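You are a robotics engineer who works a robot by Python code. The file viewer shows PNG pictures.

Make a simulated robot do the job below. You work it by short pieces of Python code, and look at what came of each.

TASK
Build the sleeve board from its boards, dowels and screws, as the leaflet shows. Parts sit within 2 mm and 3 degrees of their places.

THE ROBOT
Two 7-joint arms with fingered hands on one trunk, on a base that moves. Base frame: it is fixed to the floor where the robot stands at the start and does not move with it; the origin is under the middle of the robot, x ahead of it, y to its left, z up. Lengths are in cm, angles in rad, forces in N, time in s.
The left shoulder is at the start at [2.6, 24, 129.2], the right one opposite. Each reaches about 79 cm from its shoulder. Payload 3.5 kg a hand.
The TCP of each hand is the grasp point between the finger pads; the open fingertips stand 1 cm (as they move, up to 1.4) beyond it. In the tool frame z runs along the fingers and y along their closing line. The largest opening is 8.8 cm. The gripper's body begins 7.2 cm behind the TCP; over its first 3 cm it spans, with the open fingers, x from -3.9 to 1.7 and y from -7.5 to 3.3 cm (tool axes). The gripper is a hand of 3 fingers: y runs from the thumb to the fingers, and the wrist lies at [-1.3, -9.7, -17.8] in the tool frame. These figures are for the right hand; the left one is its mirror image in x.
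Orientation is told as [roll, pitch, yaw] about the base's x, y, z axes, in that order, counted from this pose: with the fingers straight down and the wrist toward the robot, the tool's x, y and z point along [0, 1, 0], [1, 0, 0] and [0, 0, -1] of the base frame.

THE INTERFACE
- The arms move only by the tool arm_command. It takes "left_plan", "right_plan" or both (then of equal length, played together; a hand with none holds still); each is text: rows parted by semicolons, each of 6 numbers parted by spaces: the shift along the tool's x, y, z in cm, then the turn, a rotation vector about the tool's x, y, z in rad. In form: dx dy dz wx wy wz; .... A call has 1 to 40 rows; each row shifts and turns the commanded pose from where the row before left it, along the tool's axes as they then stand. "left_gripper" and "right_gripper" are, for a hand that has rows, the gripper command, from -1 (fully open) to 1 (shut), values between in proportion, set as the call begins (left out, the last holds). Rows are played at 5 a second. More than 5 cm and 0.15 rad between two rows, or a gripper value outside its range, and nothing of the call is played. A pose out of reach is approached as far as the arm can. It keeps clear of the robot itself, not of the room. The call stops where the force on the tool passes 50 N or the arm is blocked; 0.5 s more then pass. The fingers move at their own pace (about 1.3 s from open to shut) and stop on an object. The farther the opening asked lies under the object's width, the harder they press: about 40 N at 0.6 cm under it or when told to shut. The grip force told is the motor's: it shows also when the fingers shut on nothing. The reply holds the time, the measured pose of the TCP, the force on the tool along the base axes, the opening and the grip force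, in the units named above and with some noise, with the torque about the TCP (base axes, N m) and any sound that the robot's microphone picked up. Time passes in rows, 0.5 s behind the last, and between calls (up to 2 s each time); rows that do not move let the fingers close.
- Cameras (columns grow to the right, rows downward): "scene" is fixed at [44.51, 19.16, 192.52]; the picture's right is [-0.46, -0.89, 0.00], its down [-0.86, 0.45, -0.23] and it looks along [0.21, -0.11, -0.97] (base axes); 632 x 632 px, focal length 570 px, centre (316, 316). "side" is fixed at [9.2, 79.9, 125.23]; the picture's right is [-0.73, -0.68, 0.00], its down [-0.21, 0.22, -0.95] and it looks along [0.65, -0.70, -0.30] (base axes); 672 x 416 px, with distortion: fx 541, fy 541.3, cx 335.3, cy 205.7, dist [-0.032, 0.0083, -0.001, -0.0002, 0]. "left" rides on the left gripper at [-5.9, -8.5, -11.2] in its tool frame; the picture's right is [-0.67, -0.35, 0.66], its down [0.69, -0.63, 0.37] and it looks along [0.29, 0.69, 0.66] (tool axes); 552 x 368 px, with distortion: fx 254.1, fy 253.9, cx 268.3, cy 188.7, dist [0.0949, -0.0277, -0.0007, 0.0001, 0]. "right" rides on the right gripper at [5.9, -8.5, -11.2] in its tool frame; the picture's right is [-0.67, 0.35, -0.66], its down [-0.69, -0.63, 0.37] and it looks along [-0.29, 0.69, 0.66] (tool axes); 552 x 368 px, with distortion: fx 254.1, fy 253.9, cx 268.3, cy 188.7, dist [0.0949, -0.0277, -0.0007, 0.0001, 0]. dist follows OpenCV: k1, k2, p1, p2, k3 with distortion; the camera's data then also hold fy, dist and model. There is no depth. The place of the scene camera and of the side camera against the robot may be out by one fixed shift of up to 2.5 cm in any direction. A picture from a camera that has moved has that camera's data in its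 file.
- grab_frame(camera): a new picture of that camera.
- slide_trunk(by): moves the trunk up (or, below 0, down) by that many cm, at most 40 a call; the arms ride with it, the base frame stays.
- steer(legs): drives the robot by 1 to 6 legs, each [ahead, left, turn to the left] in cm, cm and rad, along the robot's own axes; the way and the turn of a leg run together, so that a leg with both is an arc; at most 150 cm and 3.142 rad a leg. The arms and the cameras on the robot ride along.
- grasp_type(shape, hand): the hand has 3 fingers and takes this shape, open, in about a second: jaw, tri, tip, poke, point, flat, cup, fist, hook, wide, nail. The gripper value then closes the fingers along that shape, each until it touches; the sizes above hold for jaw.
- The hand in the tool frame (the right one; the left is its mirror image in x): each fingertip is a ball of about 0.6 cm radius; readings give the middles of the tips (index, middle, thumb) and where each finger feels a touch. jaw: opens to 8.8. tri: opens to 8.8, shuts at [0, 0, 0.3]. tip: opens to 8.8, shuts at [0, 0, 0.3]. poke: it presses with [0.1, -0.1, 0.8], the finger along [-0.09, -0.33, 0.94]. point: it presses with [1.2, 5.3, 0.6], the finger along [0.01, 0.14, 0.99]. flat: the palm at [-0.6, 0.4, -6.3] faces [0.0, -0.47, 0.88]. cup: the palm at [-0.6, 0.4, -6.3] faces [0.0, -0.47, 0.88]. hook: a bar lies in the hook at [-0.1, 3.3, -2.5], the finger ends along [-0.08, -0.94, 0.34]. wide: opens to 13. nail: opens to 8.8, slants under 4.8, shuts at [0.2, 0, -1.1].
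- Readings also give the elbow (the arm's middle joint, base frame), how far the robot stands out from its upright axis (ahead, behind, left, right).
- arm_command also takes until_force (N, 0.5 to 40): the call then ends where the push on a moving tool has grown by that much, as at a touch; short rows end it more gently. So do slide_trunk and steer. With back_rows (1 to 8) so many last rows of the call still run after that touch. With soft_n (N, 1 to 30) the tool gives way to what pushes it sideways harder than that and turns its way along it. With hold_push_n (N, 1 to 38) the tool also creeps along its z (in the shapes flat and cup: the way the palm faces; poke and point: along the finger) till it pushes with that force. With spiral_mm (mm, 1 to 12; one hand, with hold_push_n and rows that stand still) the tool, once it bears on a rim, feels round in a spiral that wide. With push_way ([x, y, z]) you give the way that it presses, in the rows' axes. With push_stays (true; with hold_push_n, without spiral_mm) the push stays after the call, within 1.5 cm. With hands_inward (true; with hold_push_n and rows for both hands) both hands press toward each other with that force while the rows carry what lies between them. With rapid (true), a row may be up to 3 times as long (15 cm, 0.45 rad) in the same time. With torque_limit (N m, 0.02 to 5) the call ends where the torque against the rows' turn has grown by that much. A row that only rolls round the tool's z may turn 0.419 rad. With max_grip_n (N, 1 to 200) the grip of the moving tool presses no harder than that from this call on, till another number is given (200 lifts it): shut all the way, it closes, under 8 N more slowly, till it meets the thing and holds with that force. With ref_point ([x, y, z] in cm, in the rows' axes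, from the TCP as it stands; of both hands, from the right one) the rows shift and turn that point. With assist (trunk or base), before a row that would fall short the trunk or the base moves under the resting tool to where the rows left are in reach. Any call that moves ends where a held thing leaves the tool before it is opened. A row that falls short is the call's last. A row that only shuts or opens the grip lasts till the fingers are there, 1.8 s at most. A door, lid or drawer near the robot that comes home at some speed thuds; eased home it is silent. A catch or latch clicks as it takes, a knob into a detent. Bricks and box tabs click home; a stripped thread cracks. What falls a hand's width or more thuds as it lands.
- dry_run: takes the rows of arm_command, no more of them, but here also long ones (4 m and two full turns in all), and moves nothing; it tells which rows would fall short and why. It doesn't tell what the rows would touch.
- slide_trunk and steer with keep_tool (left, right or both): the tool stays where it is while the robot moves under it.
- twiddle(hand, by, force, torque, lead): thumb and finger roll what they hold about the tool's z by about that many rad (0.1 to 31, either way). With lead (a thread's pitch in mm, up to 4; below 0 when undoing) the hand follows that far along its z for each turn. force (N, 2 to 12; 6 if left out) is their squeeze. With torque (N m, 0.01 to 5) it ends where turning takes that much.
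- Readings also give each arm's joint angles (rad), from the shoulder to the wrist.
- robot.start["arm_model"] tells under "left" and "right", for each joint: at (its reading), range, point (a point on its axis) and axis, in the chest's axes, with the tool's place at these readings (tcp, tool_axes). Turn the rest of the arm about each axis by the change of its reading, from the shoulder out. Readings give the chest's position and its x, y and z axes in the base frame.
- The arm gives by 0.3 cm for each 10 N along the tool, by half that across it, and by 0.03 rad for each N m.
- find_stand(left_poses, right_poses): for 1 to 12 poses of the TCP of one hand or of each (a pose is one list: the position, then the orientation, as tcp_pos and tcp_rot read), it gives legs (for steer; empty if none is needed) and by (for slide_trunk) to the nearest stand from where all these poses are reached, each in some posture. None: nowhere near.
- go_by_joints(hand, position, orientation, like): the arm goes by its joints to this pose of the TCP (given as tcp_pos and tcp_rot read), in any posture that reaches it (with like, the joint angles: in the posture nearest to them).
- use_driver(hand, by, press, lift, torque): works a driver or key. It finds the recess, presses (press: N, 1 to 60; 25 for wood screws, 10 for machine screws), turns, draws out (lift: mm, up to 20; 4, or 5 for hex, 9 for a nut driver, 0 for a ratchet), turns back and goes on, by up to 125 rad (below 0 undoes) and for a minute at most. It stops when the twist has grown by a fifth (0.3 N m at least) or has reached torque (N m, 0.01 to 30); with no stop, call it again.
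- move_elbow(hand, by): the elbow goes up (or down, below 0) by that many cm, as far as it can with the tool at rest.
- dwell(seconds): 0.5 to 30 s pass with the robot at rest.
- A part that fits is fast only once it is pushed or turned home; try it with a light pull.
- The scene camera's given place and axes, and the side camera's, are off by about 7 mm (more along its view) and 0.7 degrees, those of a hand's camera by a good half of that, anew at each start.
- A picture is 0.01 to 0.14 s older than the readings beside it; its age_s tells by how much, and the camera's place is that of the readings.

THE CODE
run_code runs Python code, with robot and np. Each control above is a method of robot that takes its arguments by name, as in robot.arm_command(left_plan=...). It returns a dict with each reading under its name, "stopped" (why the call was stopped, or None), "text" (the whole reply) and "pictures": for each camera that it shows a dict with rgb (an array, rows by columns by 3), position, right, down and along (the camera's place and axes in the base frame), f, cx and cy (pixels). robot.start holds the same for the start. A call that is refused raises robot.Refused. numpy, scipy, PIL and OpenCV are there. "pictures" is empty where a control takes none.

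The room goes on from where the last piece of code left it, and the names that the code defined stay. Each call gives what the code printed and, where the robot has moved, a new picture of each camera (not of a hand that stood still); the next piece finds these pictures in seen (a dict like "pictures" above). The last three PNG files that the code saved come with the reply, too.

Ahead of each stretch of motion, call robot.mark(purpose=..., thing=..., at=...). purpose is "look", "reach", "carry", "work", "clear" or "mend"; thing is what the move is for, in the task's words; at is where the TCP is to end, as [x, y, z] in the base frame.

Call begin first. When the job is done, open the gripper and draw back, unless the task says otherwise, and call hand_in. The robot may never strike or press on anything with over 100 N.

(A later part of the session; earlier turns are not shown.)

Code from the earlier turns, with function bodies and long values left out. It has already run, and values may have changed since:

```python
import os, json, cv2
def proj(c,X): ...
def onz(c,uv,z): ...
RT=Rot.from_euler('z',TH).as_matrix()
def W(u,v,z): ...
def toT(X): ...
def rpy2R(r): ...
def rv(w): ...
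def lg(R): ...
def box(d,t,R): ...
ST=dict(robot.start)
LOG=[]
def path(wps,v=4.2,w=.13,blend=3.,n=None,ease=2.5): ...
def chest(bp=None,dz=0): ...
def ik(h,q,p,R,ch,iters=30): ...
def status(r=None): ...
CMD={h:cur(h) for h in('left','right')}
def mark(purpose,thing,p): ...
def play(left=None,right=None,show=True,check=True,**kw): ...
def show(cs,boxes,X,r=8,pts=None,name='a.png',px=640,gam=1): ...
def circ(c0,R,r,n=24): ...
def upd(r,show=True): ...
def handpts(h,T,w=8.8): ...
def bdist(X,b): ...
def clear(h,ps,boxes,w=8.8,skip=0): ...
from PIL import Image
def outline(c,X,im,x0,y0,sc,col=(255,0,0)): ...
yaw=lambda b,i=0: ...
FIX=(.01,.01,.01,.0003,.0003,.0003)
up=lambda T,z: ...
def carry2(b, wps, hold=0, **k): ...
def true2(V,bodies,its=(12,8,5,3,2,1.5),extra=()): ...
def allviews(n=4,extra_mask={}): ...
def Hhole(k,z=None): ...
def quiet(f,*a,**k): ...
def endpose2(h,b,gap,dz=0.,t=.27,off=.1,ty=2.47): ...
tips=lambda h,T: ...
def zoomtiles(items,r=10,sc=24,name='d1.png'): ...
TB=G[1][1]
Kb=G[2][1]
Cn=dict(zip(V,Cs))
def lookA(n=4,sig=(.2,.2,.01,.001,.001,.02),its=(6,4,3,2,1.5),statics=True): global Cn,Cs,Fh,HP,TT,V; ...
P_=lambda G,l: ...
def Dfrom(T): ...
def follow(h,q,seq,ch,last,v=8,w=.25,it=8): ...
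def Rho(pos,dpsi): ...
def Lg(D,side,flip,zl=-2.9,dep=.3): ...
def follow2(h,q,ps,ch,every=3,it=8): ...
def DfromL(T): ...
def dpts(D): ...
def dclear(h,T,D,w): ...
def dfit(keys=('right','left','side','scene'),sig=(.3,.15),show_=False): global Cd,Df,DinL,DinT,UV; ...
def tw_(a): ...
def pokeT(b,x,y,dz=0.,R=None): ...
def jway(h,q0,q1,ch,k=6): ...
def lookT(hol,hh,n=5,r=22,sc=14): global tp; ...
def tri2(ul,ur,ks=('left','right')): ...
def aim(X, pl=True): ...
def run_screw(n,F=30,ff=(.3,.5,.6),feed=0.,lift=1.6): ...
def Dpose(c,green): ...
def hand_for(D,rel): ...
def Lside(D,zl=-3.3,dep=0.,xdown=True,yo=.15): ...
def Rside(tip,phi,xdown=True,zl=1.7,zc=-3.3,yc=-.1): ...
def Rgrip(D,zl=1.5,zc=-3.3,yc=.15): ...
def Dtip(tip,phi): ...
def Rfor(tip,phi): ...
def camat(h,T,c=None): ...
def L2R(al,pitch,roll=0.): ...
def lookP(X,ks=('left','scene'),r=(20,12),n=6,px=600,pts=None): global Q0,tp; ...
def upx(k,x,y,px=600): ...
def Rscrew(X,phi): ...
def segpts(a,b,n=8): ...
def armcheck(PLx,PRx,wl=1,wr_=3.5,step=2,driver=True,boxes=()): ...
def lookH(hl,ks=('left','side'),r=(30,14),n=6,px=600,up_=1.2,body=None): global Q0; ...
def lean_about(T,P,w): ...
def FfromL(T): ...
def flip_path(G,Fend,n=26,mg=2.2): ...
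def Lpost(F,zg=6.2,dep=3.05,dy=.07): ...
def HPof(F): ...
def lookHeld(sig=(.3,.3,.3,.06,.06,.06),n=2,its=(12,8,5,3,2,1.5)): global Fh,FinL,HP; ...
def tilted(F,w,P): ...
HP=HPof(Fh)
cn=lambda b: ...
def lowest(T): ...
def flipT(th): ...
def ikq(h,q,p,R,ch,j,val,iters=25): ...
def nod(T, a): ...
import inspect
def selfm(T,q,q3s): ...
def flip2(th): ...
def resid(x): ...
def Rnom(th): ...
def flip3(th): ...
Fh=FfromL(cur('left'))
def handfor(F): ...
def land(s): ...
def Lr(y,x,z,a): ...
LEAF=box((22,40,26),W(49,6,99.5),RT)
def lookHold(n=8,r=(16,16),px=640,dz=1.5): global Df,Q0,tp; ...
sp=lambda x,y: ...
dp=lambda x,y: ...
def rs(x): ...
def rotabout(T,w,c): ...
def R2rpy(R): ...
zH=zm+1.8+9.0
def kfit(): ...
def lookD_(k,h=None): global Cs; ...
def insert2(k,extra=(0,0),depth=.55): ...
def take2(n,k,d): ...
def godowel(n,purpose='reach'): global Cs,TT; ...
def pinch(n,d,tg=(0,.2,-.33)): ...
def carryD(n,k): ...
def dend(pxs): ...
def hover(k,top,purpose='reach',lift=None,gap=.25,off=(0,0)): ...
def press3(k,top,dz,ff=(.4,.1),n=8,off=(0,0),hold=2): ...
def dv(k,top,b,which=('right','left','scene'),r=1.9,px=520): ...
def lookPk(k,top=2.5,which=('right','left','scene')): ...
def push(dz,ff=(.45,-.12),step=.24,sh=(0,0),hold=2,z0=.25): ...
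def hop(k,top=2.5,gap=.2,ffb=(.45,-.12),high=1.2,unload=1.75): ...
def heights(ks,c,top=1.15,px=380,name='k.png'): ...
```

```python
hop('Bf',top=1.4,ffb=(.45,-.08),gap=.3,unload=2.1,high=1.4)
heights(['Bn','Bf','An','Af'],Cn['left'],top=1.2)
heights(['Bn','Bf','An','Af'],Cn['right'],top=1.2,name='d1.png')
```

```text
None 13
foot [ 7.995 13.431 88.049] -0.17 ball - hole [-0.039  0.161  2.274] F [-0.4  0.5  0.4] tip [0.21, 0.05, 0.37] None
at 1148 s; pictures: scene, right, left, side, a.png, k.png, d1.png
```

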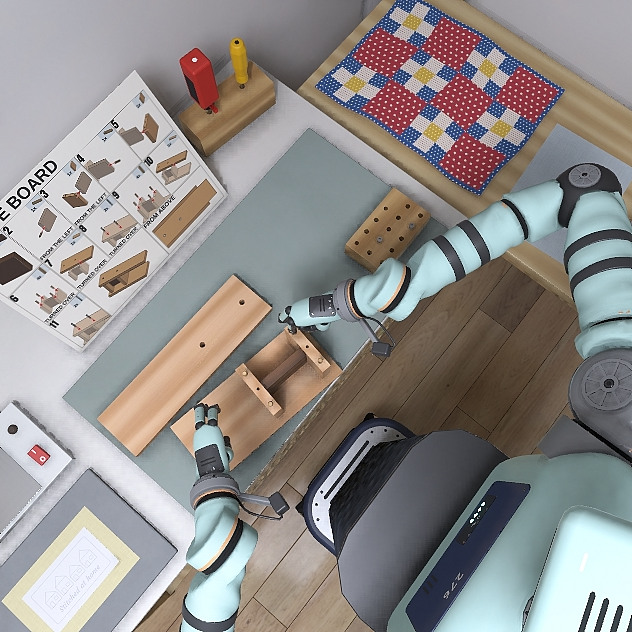

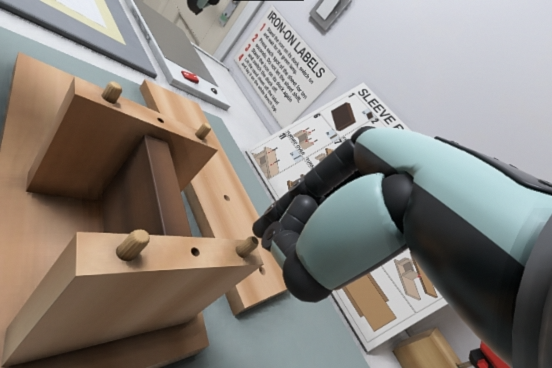

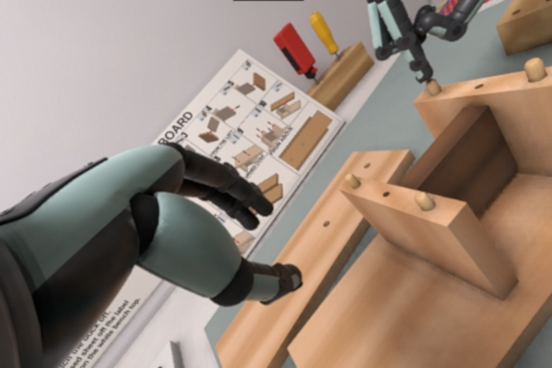

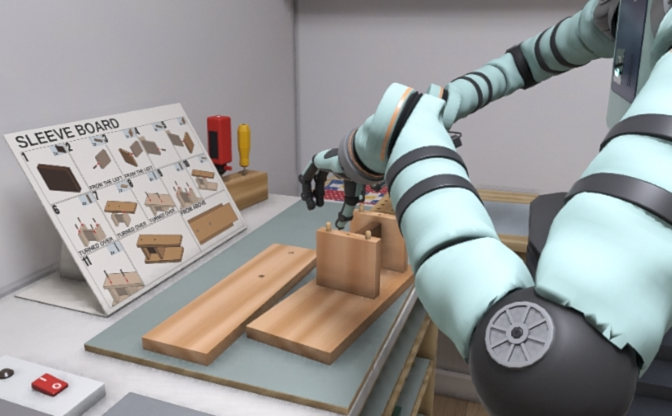

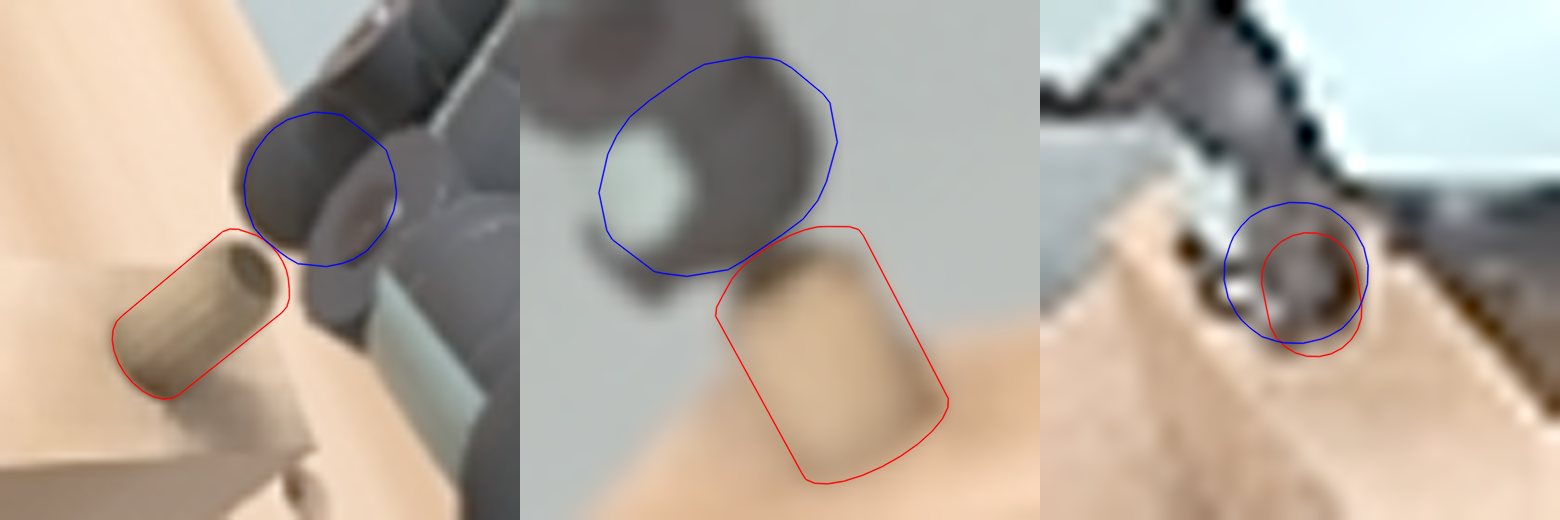

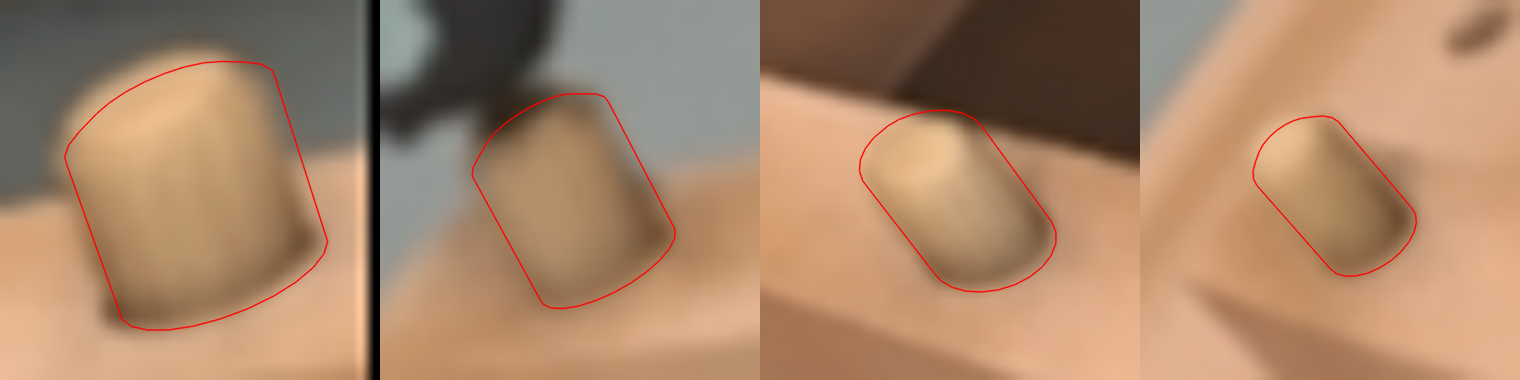

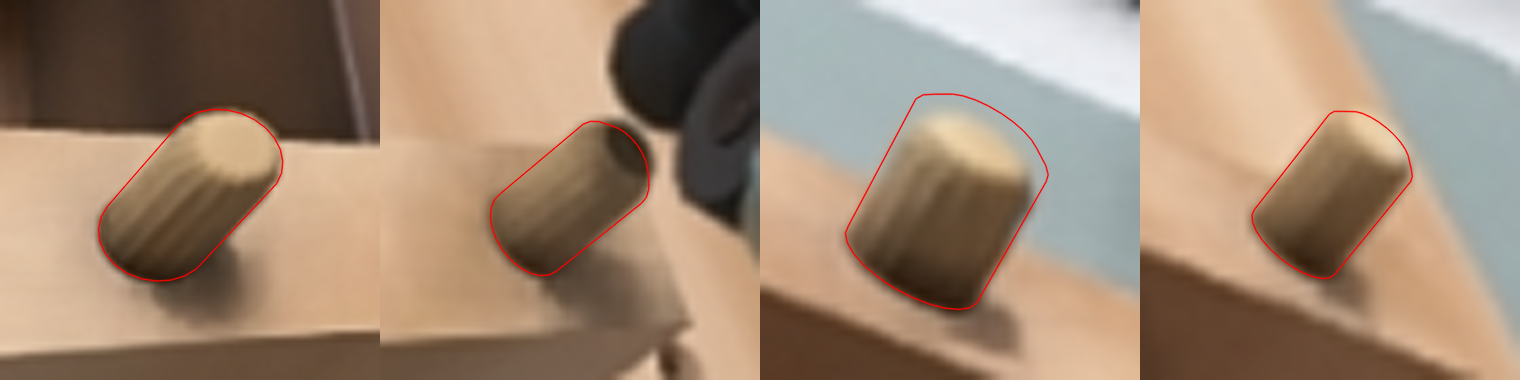

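```python
push(2.42,sh=(-.03,-.21),ff=(.42,-.13),step=.3,z0=.45,hold=2)
lookPk('Bf',top=1.15)
```

```text
None []
foot [ 7.993 13.428 88.048] -0.17 ball - hole [0.133 0.02  1.453] F [-0.5  0.1 36.7] tip [0.22, -0.03, 0.16] [0.19, -0.12, 0.46]
at 1151 s; pictures: scene, right, left, side, a.png
```

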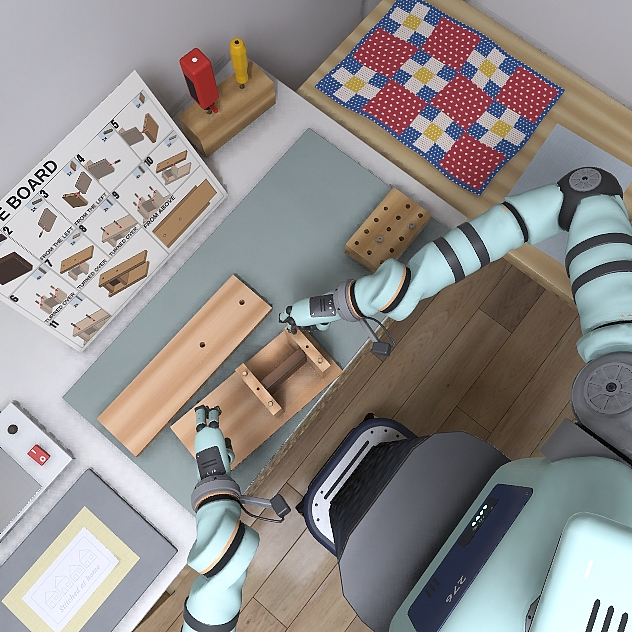

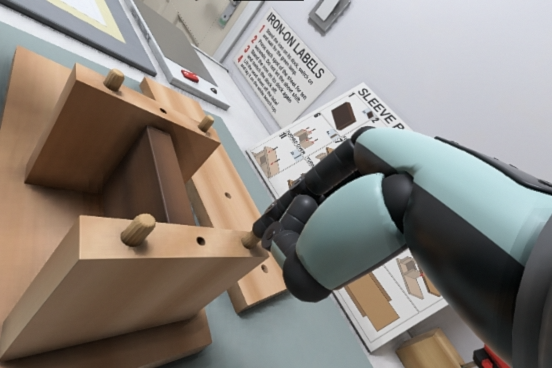

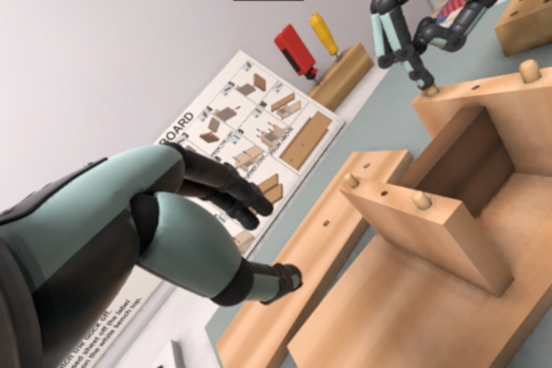

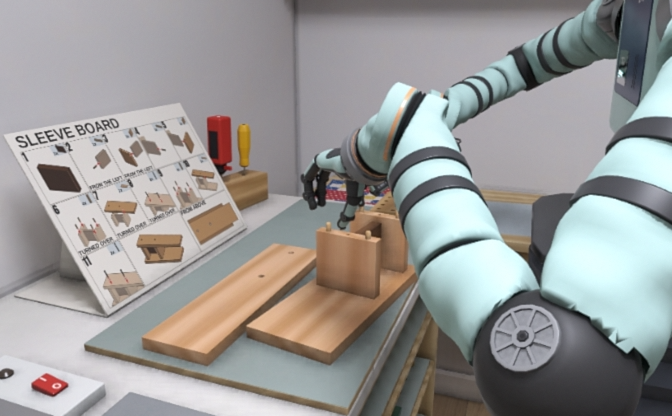

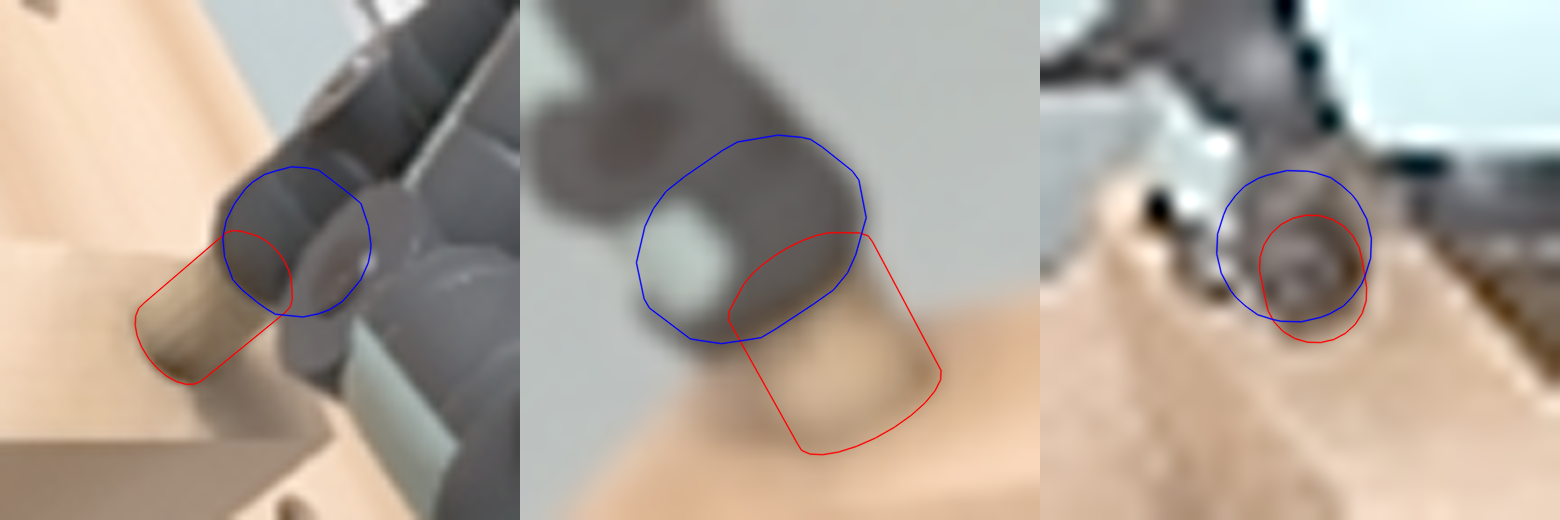

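```python
for i in range(208,221):
    l=LOG[i]; print(i,l['clock'],l['stopped'],[x for x in l['text'].split('\n') if 'inward' in x or 'squeez' in x or 'push' in x])
    for h in('left','right'):
        R=rpy2R(l[h+'_tcp_rot']); print('   ',h[0],np.round(toT(np.array(l[h+'_tcp_pos'])),2),'z',np.round(R[:,2]@RT,2),'F',np.round(np.array(l[h+'_contact_force'])@RT,1),l[h+'_grip_width'],l[h+'_fingertips'],l.get(h+'_touch'))
```

```text
208 495.5 None []
    l [29.19 -3.45 88.37] z [-0.   -0.25 -0.97] F [0.1 0.9 0. ] 5.51 [[0.01, 3.31, 0.43], [0.79, -0.29, -4.0], [0.0, -3.4, 0.2]] None
    r [ 27.67 -35.02  88.62] z [ 0.01  0.25 -0.97] F [ 0.5 -2.7  1.2] 5.59 [[-0.02, 3.35, 0.28], [-0.68, -0.3, -3.89], [-0.13, -3.36, 0.37]] [[0.39, 3.44, 0.34], None, [0.4, -3.65, 0.38]]
209 497.0 None []
    l [29.08 -4.07 88.24] z [-0.01 -0.24 -0.97] F [ 0.5 19.3  1.2] 5.74 [[0.2, 3.41, 0.32], [0.79, -0.29, -4.0], [0.37, -3.39, 0.28]] [[0.01, 3.46, 0.53], None, [-0.13, -3.62, 0.17]]
    r [ 27.96 -34.3   88.54] z [ 0.02  0.24 -0.97] F [ -0.5 -21.    2. ] 5.57 [[-0.33, 3.41, 0.31], [-0.68, -0.4, -4.12], [-0.46, -3.25, 0.19]] [[-0.02, 3.58, 0.7], None, [-0.02, -3.56, 0.09]]
210 498.6 None []
    l [29.39 -4.07 90.56] z [-0.   -0.24 -0.97] F [ 0.7 24.4 -2.5] 5.58 [[0.36, 3.48, 0.34], [0.81, -0.3, -4.05], [0.45, -3.22, 0.19]] [[-0.03, 3.65, 0.54], None, [0.09, -3.47, 0.25]]
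    r [ 28.05 -34.11  90.82] z [ 0.02  0.23 -0.97] F [ -0.4 -24.3  -2.1] 5.59 [[-0.26, 3.49, 0.38], [-0.68, -0.4, -4.12], [-0.49, -3.17, 0.19]] [[0.02, 3.66, 0.74], None, [-0.05, -3.4, 0.05]]
211 501.4 stopped in row 12 (left hand): the held thing left the tool; the commanded pose is now the measured one []
    l [23.97  6.35 98.84] z [-0.01 -0.25 -0.97] F [-0.1 -0.2  0.5] 5.51 [[0.0, 3.34, 0.38], [0.78, -0.33, -3.99], [0.04, -3.35, 0.28]] None
    r [ 22.48 -23.61  99.02] z [ 0.01  0.24 -0.97] F [ 0.1 -0.3  0.3] 5.51 [[0.06, 3.32, 0.29], [-0.69, -0.33, -4.0], [0.08, -3.32, 0.33]] None
212 503.8 None []
    l [22.5   6.68 90.91] z [ 0.03 -0.18 -0.98] F [ 0.  -1.5  0.8] 3.78 [[-0.05, 2.46, 0.47], [0.78, -0.33, -3.99], [-0.01, -2.52, 0.16]] None
    r [ 26.61 -24.62  88.6 ] z [-0.05  0.34 -0.94] F [-0.7 -0.   0.1] 3.8 [[0.04, 2.48, 0.32], [-0.69, -0.33, -4.0], [0.04, -2.56, 0.32]] None
213 504.2 None []
    l [22.51  6.69 90.92] z [ 0.03 -0.18 -0.98] F [-0.4  0.1 -0.7] 3.78 [[-0.05, 2.46, 0.47], [0.78, -0.33, -3.99], [-0.01, -2.52, 0.16]] None
    r [ 26.58 -24.56  88.32] z [-0.05  0.34 -0.94] F [ 0.5 -0.6  0.6] 3.8 [[0.04, 2.48, 0.32], [-0.69, -0.33, -4.0], [0.04, -2.56, 0.32]] None
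214 505.7 None []
    l [22.67  5.96 90.84] z [ 0.03 -0.17 -0.99] F [-3.5 23.9  2. ] 3.78 [[0.06, 2.54, 0.35], [0.78, -0.33, -3.99], [0.23, -2.64, 0.2]] [[-0.1, 2.58, 0.87], None, [-0.03, -2.62, 0.46]]
    r [ 26.56 -24.08  88.32] z [-0.04  0.33 -0.94] F [  1.8 -22.   -0.9] 3.77 [[-0.11, 2.44, 0.3], [-0.69, -0.33, -4.0], [-0.34, -2.46, 0.2]] [[0.12, 2.69, 0.71], None, [-0.07, -2.62, 0.48]]
215 510.3 None []
    l [19.73 13.19 99.76] z [-0.01 -0.25 -0.97] F [ 0.7 27.1 -2.3] 3.64 [[0.0, 2.43, 0.35], [0.78, -0.33, -3.99], [0.16, -2.47, 0.33]] [[-0.32, 2.59, 0.78], None, [-0.16, -2.74, 0.7]]
    r [ 18.3  -17.68  99.83] z [ 0.01  0.25 -0.97] F [ -1.3 -26.9  -2.7] 3.95 [[-0.03, 2.51, 0.31], [-0.69, -0.33, -4.0], [0.03, -2.66, 0.15]] [[0.23, 2.62, 0.75], None, [0.27, -2.75, 0.78]]
216 514.4 None []
    l [ 6.04 13.88 98.87] z [ 0.   -0.25 -0.97] F [ 0.5 26.1 -1.7] 3.69 [[0.0, 2.37, 0.39], [0.78, -0.33, -3.99], [0.09, -2.48, 0.17]] [[-0.34, 2.53, 0.88], None, [-0.24, -2.71, 0.73]]
    r [  4.83 -17.02  99.05] z [ 0.03  0.26 -0.97] F [ -1.4 -26.3  -3. ] 3.5 [[-0.02, 2.61, 0.45], [-0.69, -0.33, -4.0], [-0.12, -2.54, 0.24]] [[0.1, 2.73, 0.9], None, [0.25, -2.56, 0.66]]
217 516.5 None []
    l [ 6.06 13.87 98.13] z [ 0.02 -0.25 -0.97] F [ 3.  26.3  7.2] 3.7 [[0.0, 2.37, 0.39], [0.78, -0.33, -3.99], [0.09, -2.48, 0.17]] [[-0.28, 2.67, 0.83], None, [-0.22, -2.71, 0.78]]
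    r [  4.81 -17.15  98.1 ] z [ 0.04  0.26 -0.97] F [ -0.5 -24.1   1.3] 3.73 [[-0.1, 2.44, 0.3], [-0.69, -0.33, -4.0], [0.04, -2.55, 0.29]] [[0.26, 2.61, 0.88], None, [0.29, -2.63, 0.65]]
218 519.2 None []
    l [ 6.03 13.65 98.04] z [ 0.02 -0.25 -0.97] F [ 0.7 27.4 -4.2] 3.54 [[0.0, 2.37, 0.39], [0.78, -0.33, -3.99], [0.05, -2.59, 0.28]] [[-0.23, 2.53, 0.66], None, [-0.12, -2.57, 0.47]]
    r [  4.69 -16.91  97.95] z [ 0.04  0.25 -0.97] F [ -0.1 -28.8  -2.2] 3.66 [[-0.09, 2.58, 0.41], [-0.69, -0.33, -4.0], [-0.21, -2.46, 0.21]] [[0.21, 2.54, 0.98], None, [0.23, -2.59, 0.63]]
219 519.8 None []
    l [ 6.04 13.7  98.06] z [ 0.02 -0.25 -0.97] F [-1.3 27.6 -4.7] 3.78 [[0.0, 2.37, 0.39], [0.78, -0.33, -3.99], [0.11, -2.46, 0.16]] [[-0.19, 2.53, 0.65], None, [-0.27, -2.77, 0.47]]
    r [  4.72 -16.87  97.89] z [ 0.04  0.25 -0.97] F [ -0.3 -28.2  -4.1] 3.74 [[0.01, 2.47, 0.3], [-0.69, -0.33, -4.0], [-0.13, -2.53, 0.28]] [[0.26, 2.66, 0.93], None, [0.39, -2.57, 0.59]]
220 524.2 None []
    l [  8.27   9.43 101.99] z [ 0.25 -0.24 -0.94] F [ 0.2 -0.3 -0.2] 4.53 [[0.03, 2.91, 0.26], [0.73, -0.29, -3.88], [-0.03, -2.99, 0.36]] None
    r [  7.88   1.01 102.23] z [ 0.2   0.28 -0.94] F [-0.3 -0.1  0.3] 4.48 [[0.03, 2.83, 0.35], [-0.69, -0.33, -4.0], [-0.03, -2.87, 0.36]] None
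at 1151 s; pictures: none, as the robot has not moved
```

```python
print([(i,LOG[i]['left_shape'],LOG[i]['right_shape']) for i in (129,130,131,132,190,191,192,220,221,222)])
TY=2.0
DOW={k:box((.8,.8,1.2),Hhole(k,zH+.6),RT) for k in('Bf','Bn','Af','An')}
BX={'B':HP[2],'A':HP[0],'Bf':DOW['Bf'],'foot':Fh}
for t in (.27,.33):
    for h in('left','right'):
        for gap in (.8,0):
            T=endpose2(h,TB,gap,t=t,ty=TY); print(t,gap,toT(T[0]),end=' '); clear(h,[T],BX,w=2.8)
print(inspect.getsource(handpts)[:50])
for h in('left','right'):
    q=np.array(ST[h+'_joint angles'])
    for T in (endpose2(h,TB,.8,ty=TY),):
        q,ep,er,el,wr=ik(h,q,*T,chest(),80); print(h,np.round(q,2),round(ep,2),np.round(toT(el)))
```

```text
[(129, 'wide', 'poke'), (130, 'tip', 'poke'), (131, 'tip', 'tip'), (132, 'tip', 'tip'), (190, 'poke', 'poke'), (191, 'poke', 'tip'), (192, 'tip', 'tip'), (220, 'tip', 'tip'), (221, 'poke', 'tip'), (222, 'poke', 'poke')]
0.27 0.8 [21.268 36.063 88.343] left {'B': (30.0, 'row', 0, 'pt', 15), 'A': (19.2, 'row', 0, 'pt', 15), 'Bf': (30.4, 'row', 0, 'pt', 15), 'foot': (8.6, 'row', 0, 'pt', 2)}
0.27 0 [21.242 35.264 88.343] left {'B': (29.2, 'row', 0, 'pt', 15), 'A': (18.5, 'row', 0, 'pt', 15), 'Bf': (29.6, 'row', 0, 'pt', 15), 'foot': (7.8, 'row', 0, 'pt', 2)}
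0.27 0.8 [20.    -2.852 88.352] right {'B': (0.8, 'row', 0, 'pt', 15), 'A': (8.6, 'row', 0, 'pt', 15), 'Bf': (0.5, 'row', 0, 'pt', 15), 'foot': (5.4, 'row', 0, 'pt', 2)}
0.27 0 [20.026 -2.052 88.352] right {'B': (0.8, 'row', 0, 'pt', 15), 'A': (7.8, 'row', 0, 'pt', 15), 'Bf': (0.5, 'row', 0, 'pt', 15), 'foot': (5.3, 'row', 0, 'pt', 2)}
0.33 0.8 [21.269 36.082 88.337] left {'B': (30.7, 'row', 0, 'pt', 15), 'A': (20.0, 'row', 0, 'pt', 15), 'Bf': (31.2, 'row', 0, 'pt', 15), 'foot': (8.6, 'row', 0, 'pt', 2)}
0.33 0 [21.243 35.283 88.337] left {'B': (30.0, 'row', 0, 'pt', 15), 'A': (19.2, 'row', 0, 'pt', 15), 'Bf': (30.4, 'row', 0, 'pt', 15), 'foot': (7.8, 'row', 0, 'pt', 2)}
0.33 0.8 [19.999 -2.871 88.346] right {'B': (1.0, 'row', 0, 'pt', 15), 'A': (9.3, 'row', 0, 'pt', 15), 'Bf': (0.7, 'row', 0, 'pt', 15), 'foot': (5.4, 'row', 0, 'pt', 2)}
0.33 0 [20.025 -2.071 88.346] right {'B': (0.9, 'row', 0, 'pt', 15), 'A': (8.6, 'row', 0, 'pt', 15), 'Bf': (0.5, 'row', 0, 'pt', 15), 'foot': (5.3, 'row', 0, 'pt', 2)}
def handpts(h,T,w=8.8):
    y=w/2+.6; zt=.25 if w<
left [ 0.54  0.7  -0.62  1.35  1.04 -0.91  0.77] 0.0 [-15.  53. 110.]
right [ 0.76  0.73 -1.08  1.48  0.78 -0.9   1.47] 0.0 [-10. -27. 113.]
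at 1151 s; pictures: none, as the robot has not moved
```

```python
def endpose3(h,b,gap,dz=0.,a=None):
    T=endpose2(h,b,gap,dz,ty=TY); a=(.07 if h=='right' else 0) if a is None else a
    c=T[0]+T[1]@[0,TY,.33]; M=rv(b['R'][:,1]*a); return c+M@(T[0]-c),M@T[1]
clear('right',[endpose3('right',TB,.8),endpose3('right',TB,0)],BX,w=2.8); print((tips('right',endpose3('right',TB,0))[0]-TB['t'])@TB['R'],(endpose3('right',TB,0)[0]+endpose3('right',TB,0)[1]@[0,-TY,.2]-TB['t'])@TB['R'])
p0=CMD['right']; U=(p0[0]+RT@[-.42,.13,1.85],p0[1]); VR=endpose3('right',TB,1.2,dz=5.5); VL=endpose3('left',TB,1.2,dz=5.5)
pr=[(p0[0]+(U[0]-p0[0])*s,p0[1]) for s in(.25,.6)]+path([(p0[0]+(U[0]-p0[0])*.6,p0[1]),up(U,.8),(W(15,-2,103),p0[1]@rv(.5*lg(p0[1].T@VR[1]))),(VR[0]+[0,0,5],VR[1]),VR],v=2.6,w=.1,blend=1.5,ease=2.5)
pl=path([CMD['left'],up(VL,4),VL],n=len(pr),blend=2.5,ease=3)
clear('right',pr[3:],BX,w=.5); clear('left',pl,{'A':HP[0],'top':TB,'leaf':LEAF},w=3.5); print(len(pr))
mark('reach','top',endpose3('right',TB,0)[0])
r=play(left=pl,right=pr,show=False); print(r.get('stopped'))
for h in('left','right'): r=robot.grasp_type(shape='tip',hand=h); upd(r,False)
status(r); quiet(lookA,4)
```

```text
right {'B': (1.7, 'row', 1, 'pt', 15), 'A': (8.0, 'row', 1, 'pt', 15), 'Bf': (1.6, 'row', 0, 'pt', 15), 'foot': (5.4, 'row', 1, 'pt', 2)}
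[ -1.909 -18.413   0.364] [ -3.881 -18.615   0.405]
right {'B': (1.8, 'row', 0, 'pt', 2), 'A': (9.1, 'row', 0, 'pt', 0), 'Bf': (0.7, 'row', 0, 'pt', 2), 'foot': (8.1, 'row', 11, 'pt', 2)}
left {'A': (8.3, 'row', 0, 'pt', 0), 'top': (4.3, 'row', 14, 'pt', 0), 'leaf': (16.8, 'row', 14, 'pt', 0)}
15
None
L [21.307 36.493 93.91 ] dcmd [0.039 0.028 0.068] [-0.001 -0.001 -0.001] F [ 0.5  0.3 -0.1] M [-0.01 -0.01 -0.04] w 7.72 0.1
R [19.687 -3.328 93.93 ] dcmd [-0.312 -0.078 -0.061] [0.    0.002 0.003] F [0.1 1.2 0.5] M [ 0.02 -0.04 -0.01] w 7.96 0.1
  > stops so far: 1, the hardest at 77 N
at 1157 s; pictures: scene, right, left, side
```

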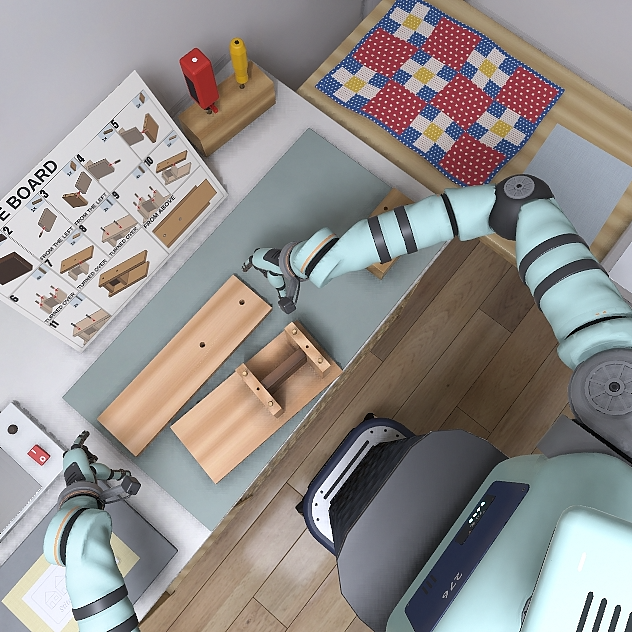

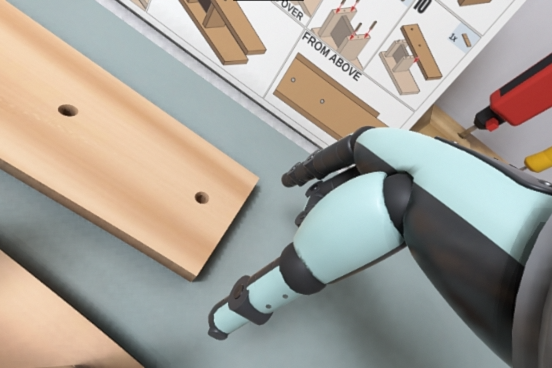

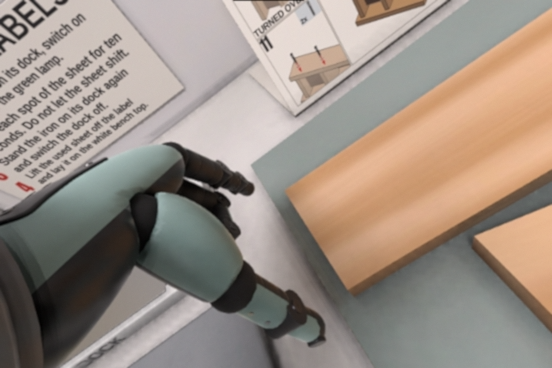

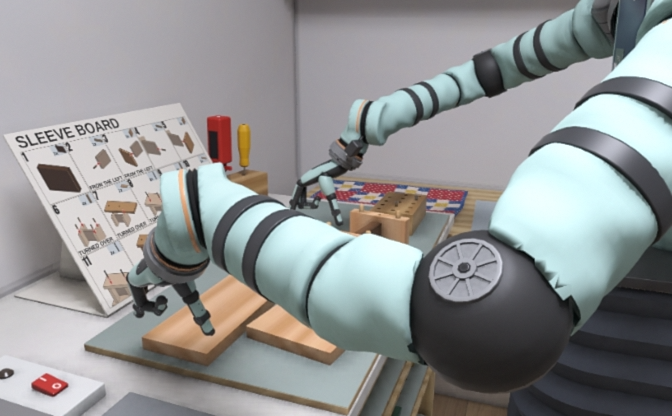

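```python
V=allviews(6)
G,Cs,TT=quiet(true2,V,[(TB,[TB],(.1,.1,.01,.001,.001,.003)),(Fh,[Fh]+HP,(.1,.1,.01,.001,.001,.005)),(Kb,[Kb],FIX)],its=(4,3,2,1.5)); Tb=G[0][1]; Fh=G[1][1]; HP=G[1][2:]; Cn=dict(zip(V,Cs))
print('top',toT(Tb['t']),yaw(Tb),'was',toT(TB['t']),yaw(TB))
for h in TT: print(h,(TT[h][0]-CMD[h][0])@RT,lg(TT[h][1]@CMD[h][1].T)@RT)
def darkc(c,X,r=.9):
    uv=proj(c,X)[0]; R_=r*c['fx']/np.linalg.norm(X-c['t']); g=c['rgb'].astype(float).mean(2); yy,xx=np.mgrid[:g.shape[0],:g.shape[1]]
    P=proj(c,circ(X,np.eye(3),r,32)); m=np.zeros(g.shape,np.uint8); cv2.fillPoly(m,[np.round((P-.5)*16).astype(np.int32)],1,shift=4); m=m>0
    bg=np.percentile(g[m],75); lo=np.percentile(g[m],3); w=np.clip((bg-g)/(bg-lo)-.25,0,.5)*m
    return np.array([(w*xx).sum(),(w*yy).sum()])/w.sum()+.5
for y in(-15.0,-4.2):
    X=P_(Tb,(0,y,.9))
    for k in('scene','right'):
        p=onz(Cn[k],darkc(Cn[k],X),X[2])[0]; print(y,k,np.round((p-Tb['t'])@Tb['R'],2))
for k in('Bc','Ac'):
    X=Hhole(k,zH); p=onz(Cn['scene'],darkc(Cn['scene'],X,.6),zH)[0]; print(k,np.round(toT(X),2),np.round((p-X)@RT,2),np.round((p-Fh['t'])@Fh['R'],2))
items=[(Cn[k],proj(Cn[k],P_(Tb,(0,y,.9)))[0],circ(P_(Tb,(0,y,.9)),np.eye(3),.5,12)) for k,y in(('scene',-15),('scene',-4.2),('right',-15))]+[(Cn['scene'],proj(Cn['scene'],Hhole(k,zH))[0],circ(Hhole(k,zH),np.eye(3),.3,12)) for k in('Bc','Ac')]
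zoomtiles(items,r=10,sc=15)
```

```text
top [22.542 16.514 88.04 ] -0.032499259603970244 was [22.534 16.544 88.034] -0.032591409043828505
left [ 0.089  0.012 -0.005] [-0.001  0.001 -0.002]
right [-0.416  0.092 -0.138] [-0.     0.002  0.001]
-15.0 scene [ -0.02 -15.01   0.9 ]
-15.0 right [ -0.1  -15.04   0.9 ]
-4.2 scene [-0.   -4.27  0.9 ]
-4.2 right [-0.11 -4.34  0.9 ]
Bc [ 5.96  1.43 97.91] [ 0.01 -0.02  0.  ] [ 0.04 12.15 -9.86]
Ac [ 7.78 12.08 97.91] [ 0.02 -0.02  0.  ] [ 0.05  1.36 -9.87]
(231, 292) (192, 335) (191, 186) (297, 336) (248, 379)
at 1160 s; pictures: d1.png
```

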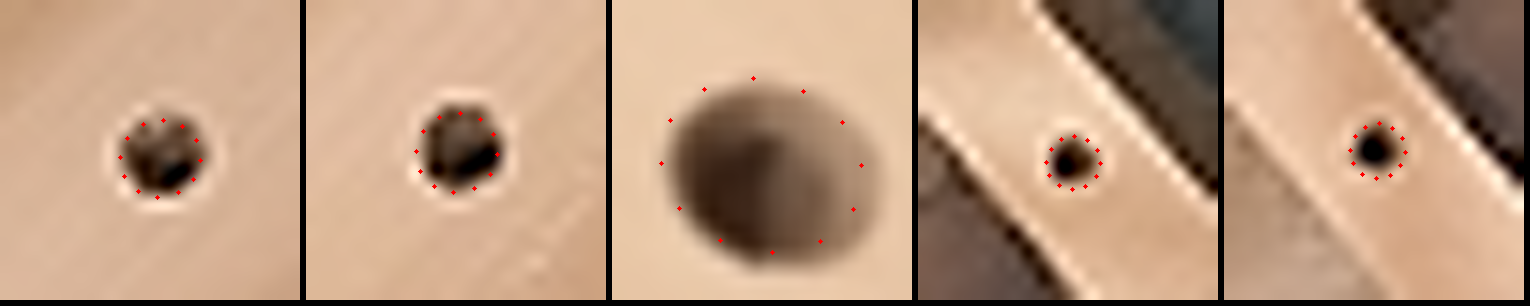

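```python
TB0=dict(TB); Top=Tb
def top_goal(dz=0.):
    a,b=Hhole('Ac',zH),Hhole('Bc',zH); e=(a-b)/np.linalg.norm(a-b); R=np.c_[np.cross(e,[0,0,1]),e,[0,0,1]]
    return box(TB['d'],(a+b)/2+e*9.685+[0,0,.9+dz],R)
for h in TT: CMD[h]=(TT[h][0],CMD[h][1])
P={h:path([CMD[h],endpose3(h,Top,.7,dz=1.5),endpose3(h,Top,.45,dz=.05)],n=8,blend=1,ease=2.5) for h in TT}
mark('reach','top',endpose3('right',Top,0)[0])
r=play(left=P['left']+P['left'][-1:],right=P['right']+P['right'][-1:],left_gripper=.36,right_gripper=.36,max_grip_n=1)
def lookT2(sig=(.3,.3,.3,.02,.02,.02),its=(8,5,3,2,1.5),n=2,fs=(.05,.05,.005,.0005,.0005,.004)):
    global V,Cs,TT,Top,Fh,HP,Cn,TG
    V=allviews(n)
    G,Cs,TT=quiet(true2,V,[(Top,[Top],sig),(Fh,[Fh]+HP,fs),(Kb,[Kb],FIX)],its=its); Top=G[0][1]; Fh=G[1][1]; HP=G[1][2:]; Cn=dict(zip(V,Cs)); TG=top_goal()
    print('top',toT(Top['t']),lg(RT.T@Top['R']),'foot',toT(Fh['t']),round(yaw(Fh),3))
    for h in TT:
        f=np.array(ST[h+'_fingertips']); print('  ',h,'off',(TT[h][0]-CMD[h][0])@RT,'index',np.round((TT[h][0]+TT[h][1]@f[0]-Top['t'])@Top['R'],2),'thumb',np.round((TT[h][0]+TT[h][1]@f[2]-Top['t'])@Top['R'],2))
lookT2(sig=(.05,.05,.01,.001,.001,.002),its=(4,3,2,1.5))
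```

```text
L [21.231 35.471 88.41 ] dcmd [-0.033 -0.212  0.003] [-0.001 -0.001 -0.002] F [ 0.7 -0.7 -0.6] M [-0.01  0.04  0.04] w 2.98 0.0
R [20.038 -2.836 88.68 ] dcmd [-0.01  -0.303  0.143] [-0.     0.002  0.002] F [-1.1 -0.7  0.1] M [-0.03 -0.01 -0.01] w 2.72 0.0
  > left joints allow a turn about the tool's z of: [1.222, -2.094]
  > right joints allow a turn about the tool's z of: [1.571, -0.349]
  > stops so far: 1, the hardest at 77 N
top [22.544 16.498 88.044] [ 0.    -0.003 -0.033] foot [ 8.024 13.394 88.048] -0.17
   left off [ 0.004  0.006 -0.103] index [ 0.15 19.1  -0.07] thumb [-4.04 19.06 -0.09]
   right off [-0.071 -0.076  0.031] index [ -0.   -19.15   0.16] thumb [ -4.04 -19.15   0.36]
at 1162 s; pictures: scene, right, left, side
```

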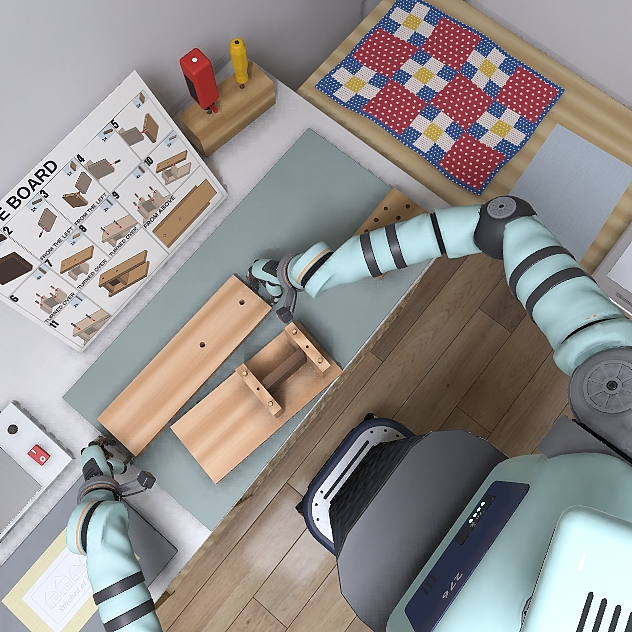

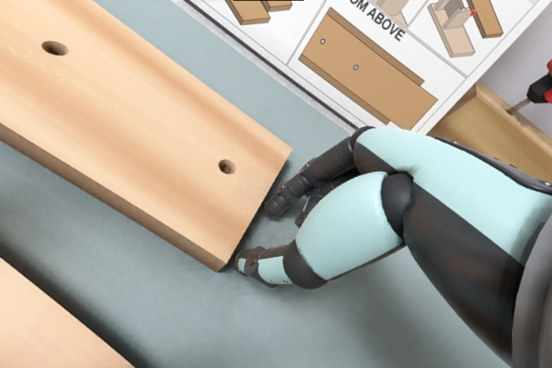

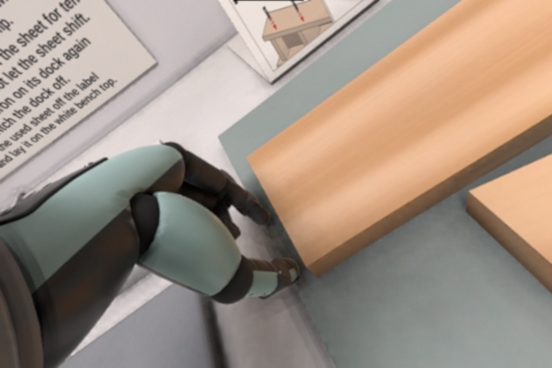

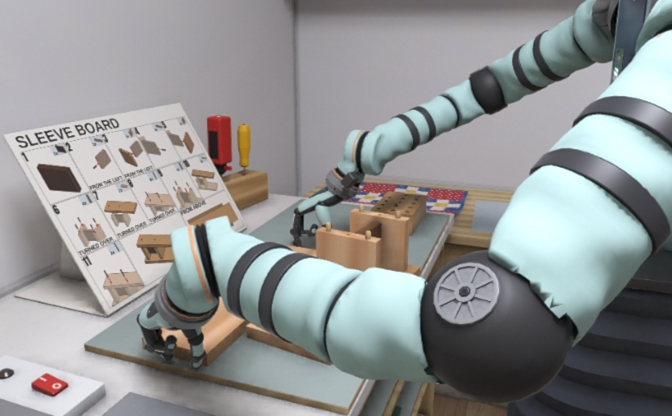

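```python
ey=Top['R'][:,1]; exT=Top['R'][:,0]
PL={'left':(CMD['left'][0]-ey*.45-exT*.08+[0,0,.03],CMD['left'][1]),'right':(CMD['right'][0]+ey*.5+exT*.05-[0,0,.17],CMD['right'][1])}
mark('reach','top',PL['right'][0])
r=play(left=[PL['left']]*6,right=[PL['right']]*6,hands_inward=True,hold_push_n=25,check=False)
if not r.get('stopped'):
    mark('carry','top',endpose3('right',top_goal(),0)[0])
    c2=carry2(Top,[(Top['t']+[0,0,2.2],Top['R'])],v=.6,ease=2)
    r=play(**c2,hands_inward=True,hold_push_n=25,check=False); Top=box(Top['d'],Top['t']+[0,0,2.2],Top['R']); lookT2()
```

```text
L [21.224 34.637 88.45 ] dcmd [ 0.055 -0.599  0.013] [ 0.011 -0.     0.011] F [-0.7 24.7  2.2] M [ 0.18 -0.08  0.27] w 2.6 0.0
R [20.26  -1.931 88.45 ] dcmd [0.146 0.105 0.082] [-0.016 -0.001 -0.017] F [ -1.8 -26.    2.1] M [-0.17 -0.01 -0.4 ] w 3.13 1.0
  > left_touch: [[-0.15, 2.02, 0.89], -, [-0.23, -2.09, 0.54]]
  > right_touch: [[0.2, 2.21, 0.79], -, [0.29, -2.06, 0.25]]
  > left joints allow a turn about the tool's z of: [1.396, -2.094]
  > right joints allow a turn about the tool's z of: [1.745, -0.349]
  > stops so far: 1, the hardest at 77 N
L [21.127 34.766 90.46 ] dcmd [-0.042 -0.471 -0.177] [0.015 0.003 0.007] F [ 0.1 26.3 -1.9] M [0.23 0.08 0.15] w 2.98 0.1
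R [20.413 -1.953 90.59 ] dcmd [0.299 0.083 0.022] [-0.019  0.003 -0.018] F [  0.9 -27.   -2.5] M [-0.16  0.03 -0.44] w 3.19 0.9
  > left_touch: [[-0.21, 2.21, 0.92], -, [-0.3, -2.3, 0.76]]
  > right_touch: [[0.1, 2.36, 0.8], -, [0.14, -2.0, 0.22]]
  > left joints allow a turn about the tool's z of: [1.396, -2.094]
  > right joints allow a turn about the tool's z of: [1.571, -0.524]
  > stops so far: 1, the hardest at 77 N
top [22.767 16.518 90.106] [ 0.001 -0.006 -0.019] foot [ 8.006 13.388 88.049] -0.17
   left off [-0.044 -0.387 -0.158] index [-0.01 18.15  0.07] thumb [-4.09 18.41  0.18]
   right off [ 0.494  0.224 -0.282] index [  0.48 -18.51  -0.33] thumb [ -3.84 -18.6    0.18]
at 1166 s; pictures: scene, right, left, side
```

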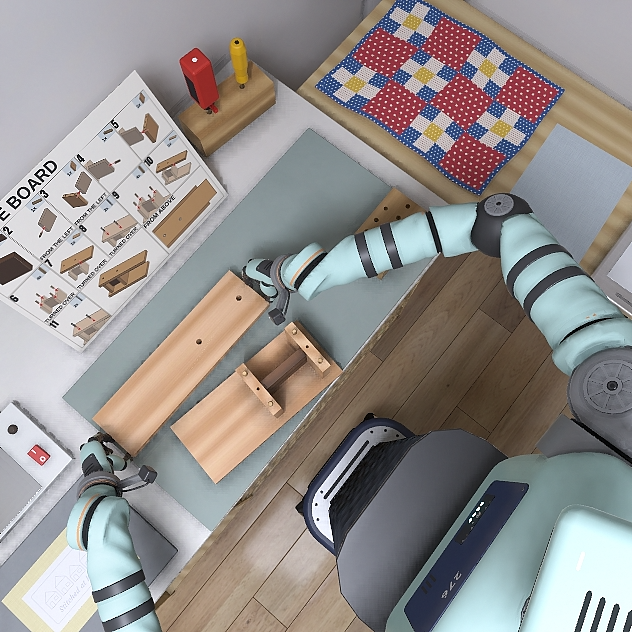

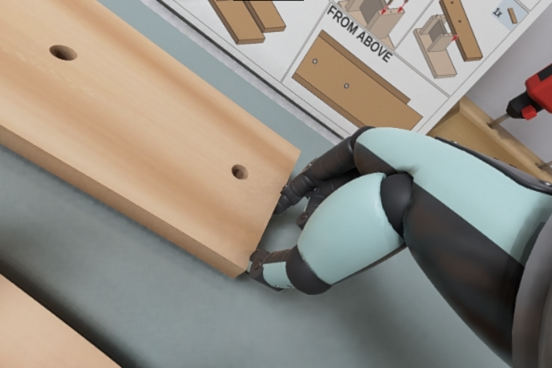

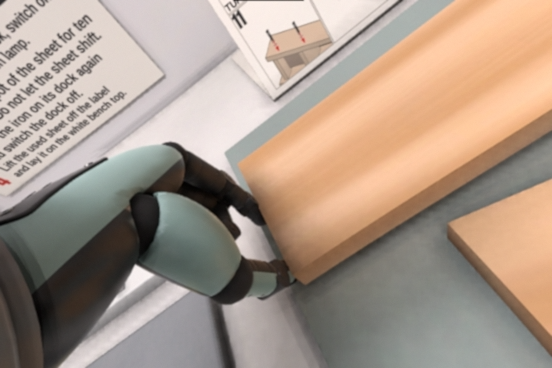

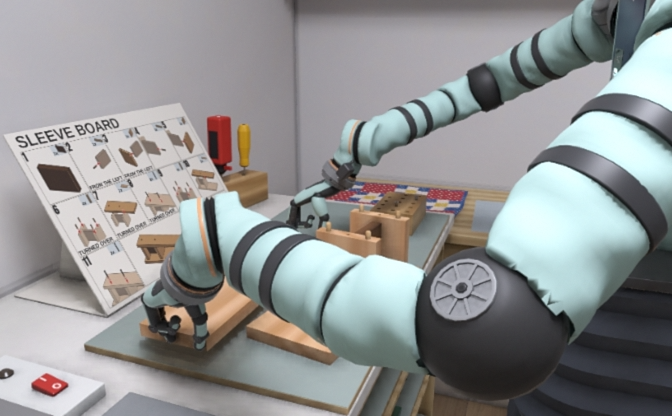

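```python
TG=top_goal(1.9); R1_=Top['R']@rv(.15*lg(Top['R'].T@TG['R']))
wp=[(Top['t']+[0,0,7.5],Top['R']),(Top['t']+(TG['t']-Top['t'])*[.2,.2,0]+[0,0,11.4],R1_),(TG['t']+(Top['t']-TG['t'])*[.2,.2,0]+[0,0,.7],TG['R']),(TG['t'],TG['R'])]
c2=carry2(Top,wp,v=1.15,blend=2,ease=3,hold=1); print(len(c2['left']))
bs=path([(Top['t'],Top['R'])]+wp,v=1.15,blend=2,ease=3)
pts=np.array([Hhole(k,zH+1.2) for k in DOW]+[p for b in(HP[0],HP[2]) for p in cn(b)]+list(cn(Fh)))
print([round(float(bdist(pts,box(Top['d'],t,R)).min()),1) for t,R in bs]); clear('right',c2['right'],BX,w=2.8)
r=play(**c2,hands_inward=True,hold_push_n=25)
Top=box(Top['d'],TG['t'],TG['R']); lookT2(sig=(.4,.4,.3,.02,.02,.02),its=(10,8,5,3,2,1.5),n=3)
def sayT():
    G_=top_goal()
    for nm,y in(('B',-15.08),('A',-4.29)): print(' ',nm,[np.round((P_(Top,(x,y,-.9))-P_(G_,(x,y,-.9)))@RT,2) for x in(-3.3,3.3)])
sayT(); show([Cn['right'],Cn['left'],Cn['scene']],[Top,Fh]+HP,P_(Top,(0,-8,-2)),r=14,px=520)
```

```text
25
[1.1, 1.4, 2.1, 3.2, 4.2, 5.2, 4.9, 4.6, 4.2, 3.6, 3.2, 2.8, 2.6, 2.1, 1.5, 1.4, 1.4, 1.4, 1.4, 1.3, 1.1, 0.9, 0.7, 0.7]
right {'B': (3.1, 'row', 24, 'pt', 0), 'A': (9.0, 'row', 0, 'pt', 15), 'Bf': (2.5, 'row', 18, 'pt', 0), 'foot': (5.6, 'row', 0, 'pt', 2)}
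L [  9.913  34.589 101.24 ] dcmd [ 0.198 -0.453 -0.005] [0.016 0.    0.007] F [ 3.1 25.5 -2.9] M [0.2  0.   0.04] w 2.84 0.1
R [  3.146  -1.468 101.23 ] dcmd [0.066 0.181 0.029] [-0.014 -0.001 -0.021] F [ -4.2 -25.   -2.3] M [-0.2   0.09 -0.48] w 3.24 1.0
  > left_touch: [[-0.14, 2.2, 0.89], -, [-0.34, -2.31, 0.73]]
  > right_touch: [[0.14, 2.61, 0.7], -, [0.08, -2.0, 0.26]]
  > left joints allow a turn about the tool's z of: [2.618, -1.222]
  > right joints allow a turn about the tool's z of: [0.349, -1.047]
  > stops so far: 1, the hardest at 77 N
top [  8.652  16.275 100.733] [-0.001  0.012 -0.178] foot [ 8.051 13.385 88.051] -0.171
   left off [ 0.24  -0.367 -0.198] index [ 0.01 18.21  0.05] thumb [-4.1  18.35 -0.08]
   right off [ 0.124  0.301 -0.023] index [  0.12 -18.36  -0.07] thumb [ -4.16 -18.53   0.28]
  B [array([0.  , 0.02, 1.99]), array([-0.  , -0.02,  1.92])]
  A [array([0.08, 0.01, 1.97]), array([ 0.07, -0.04,  1.89])]
at 1171 s; pictures: scene, right, left, side, a.png
```

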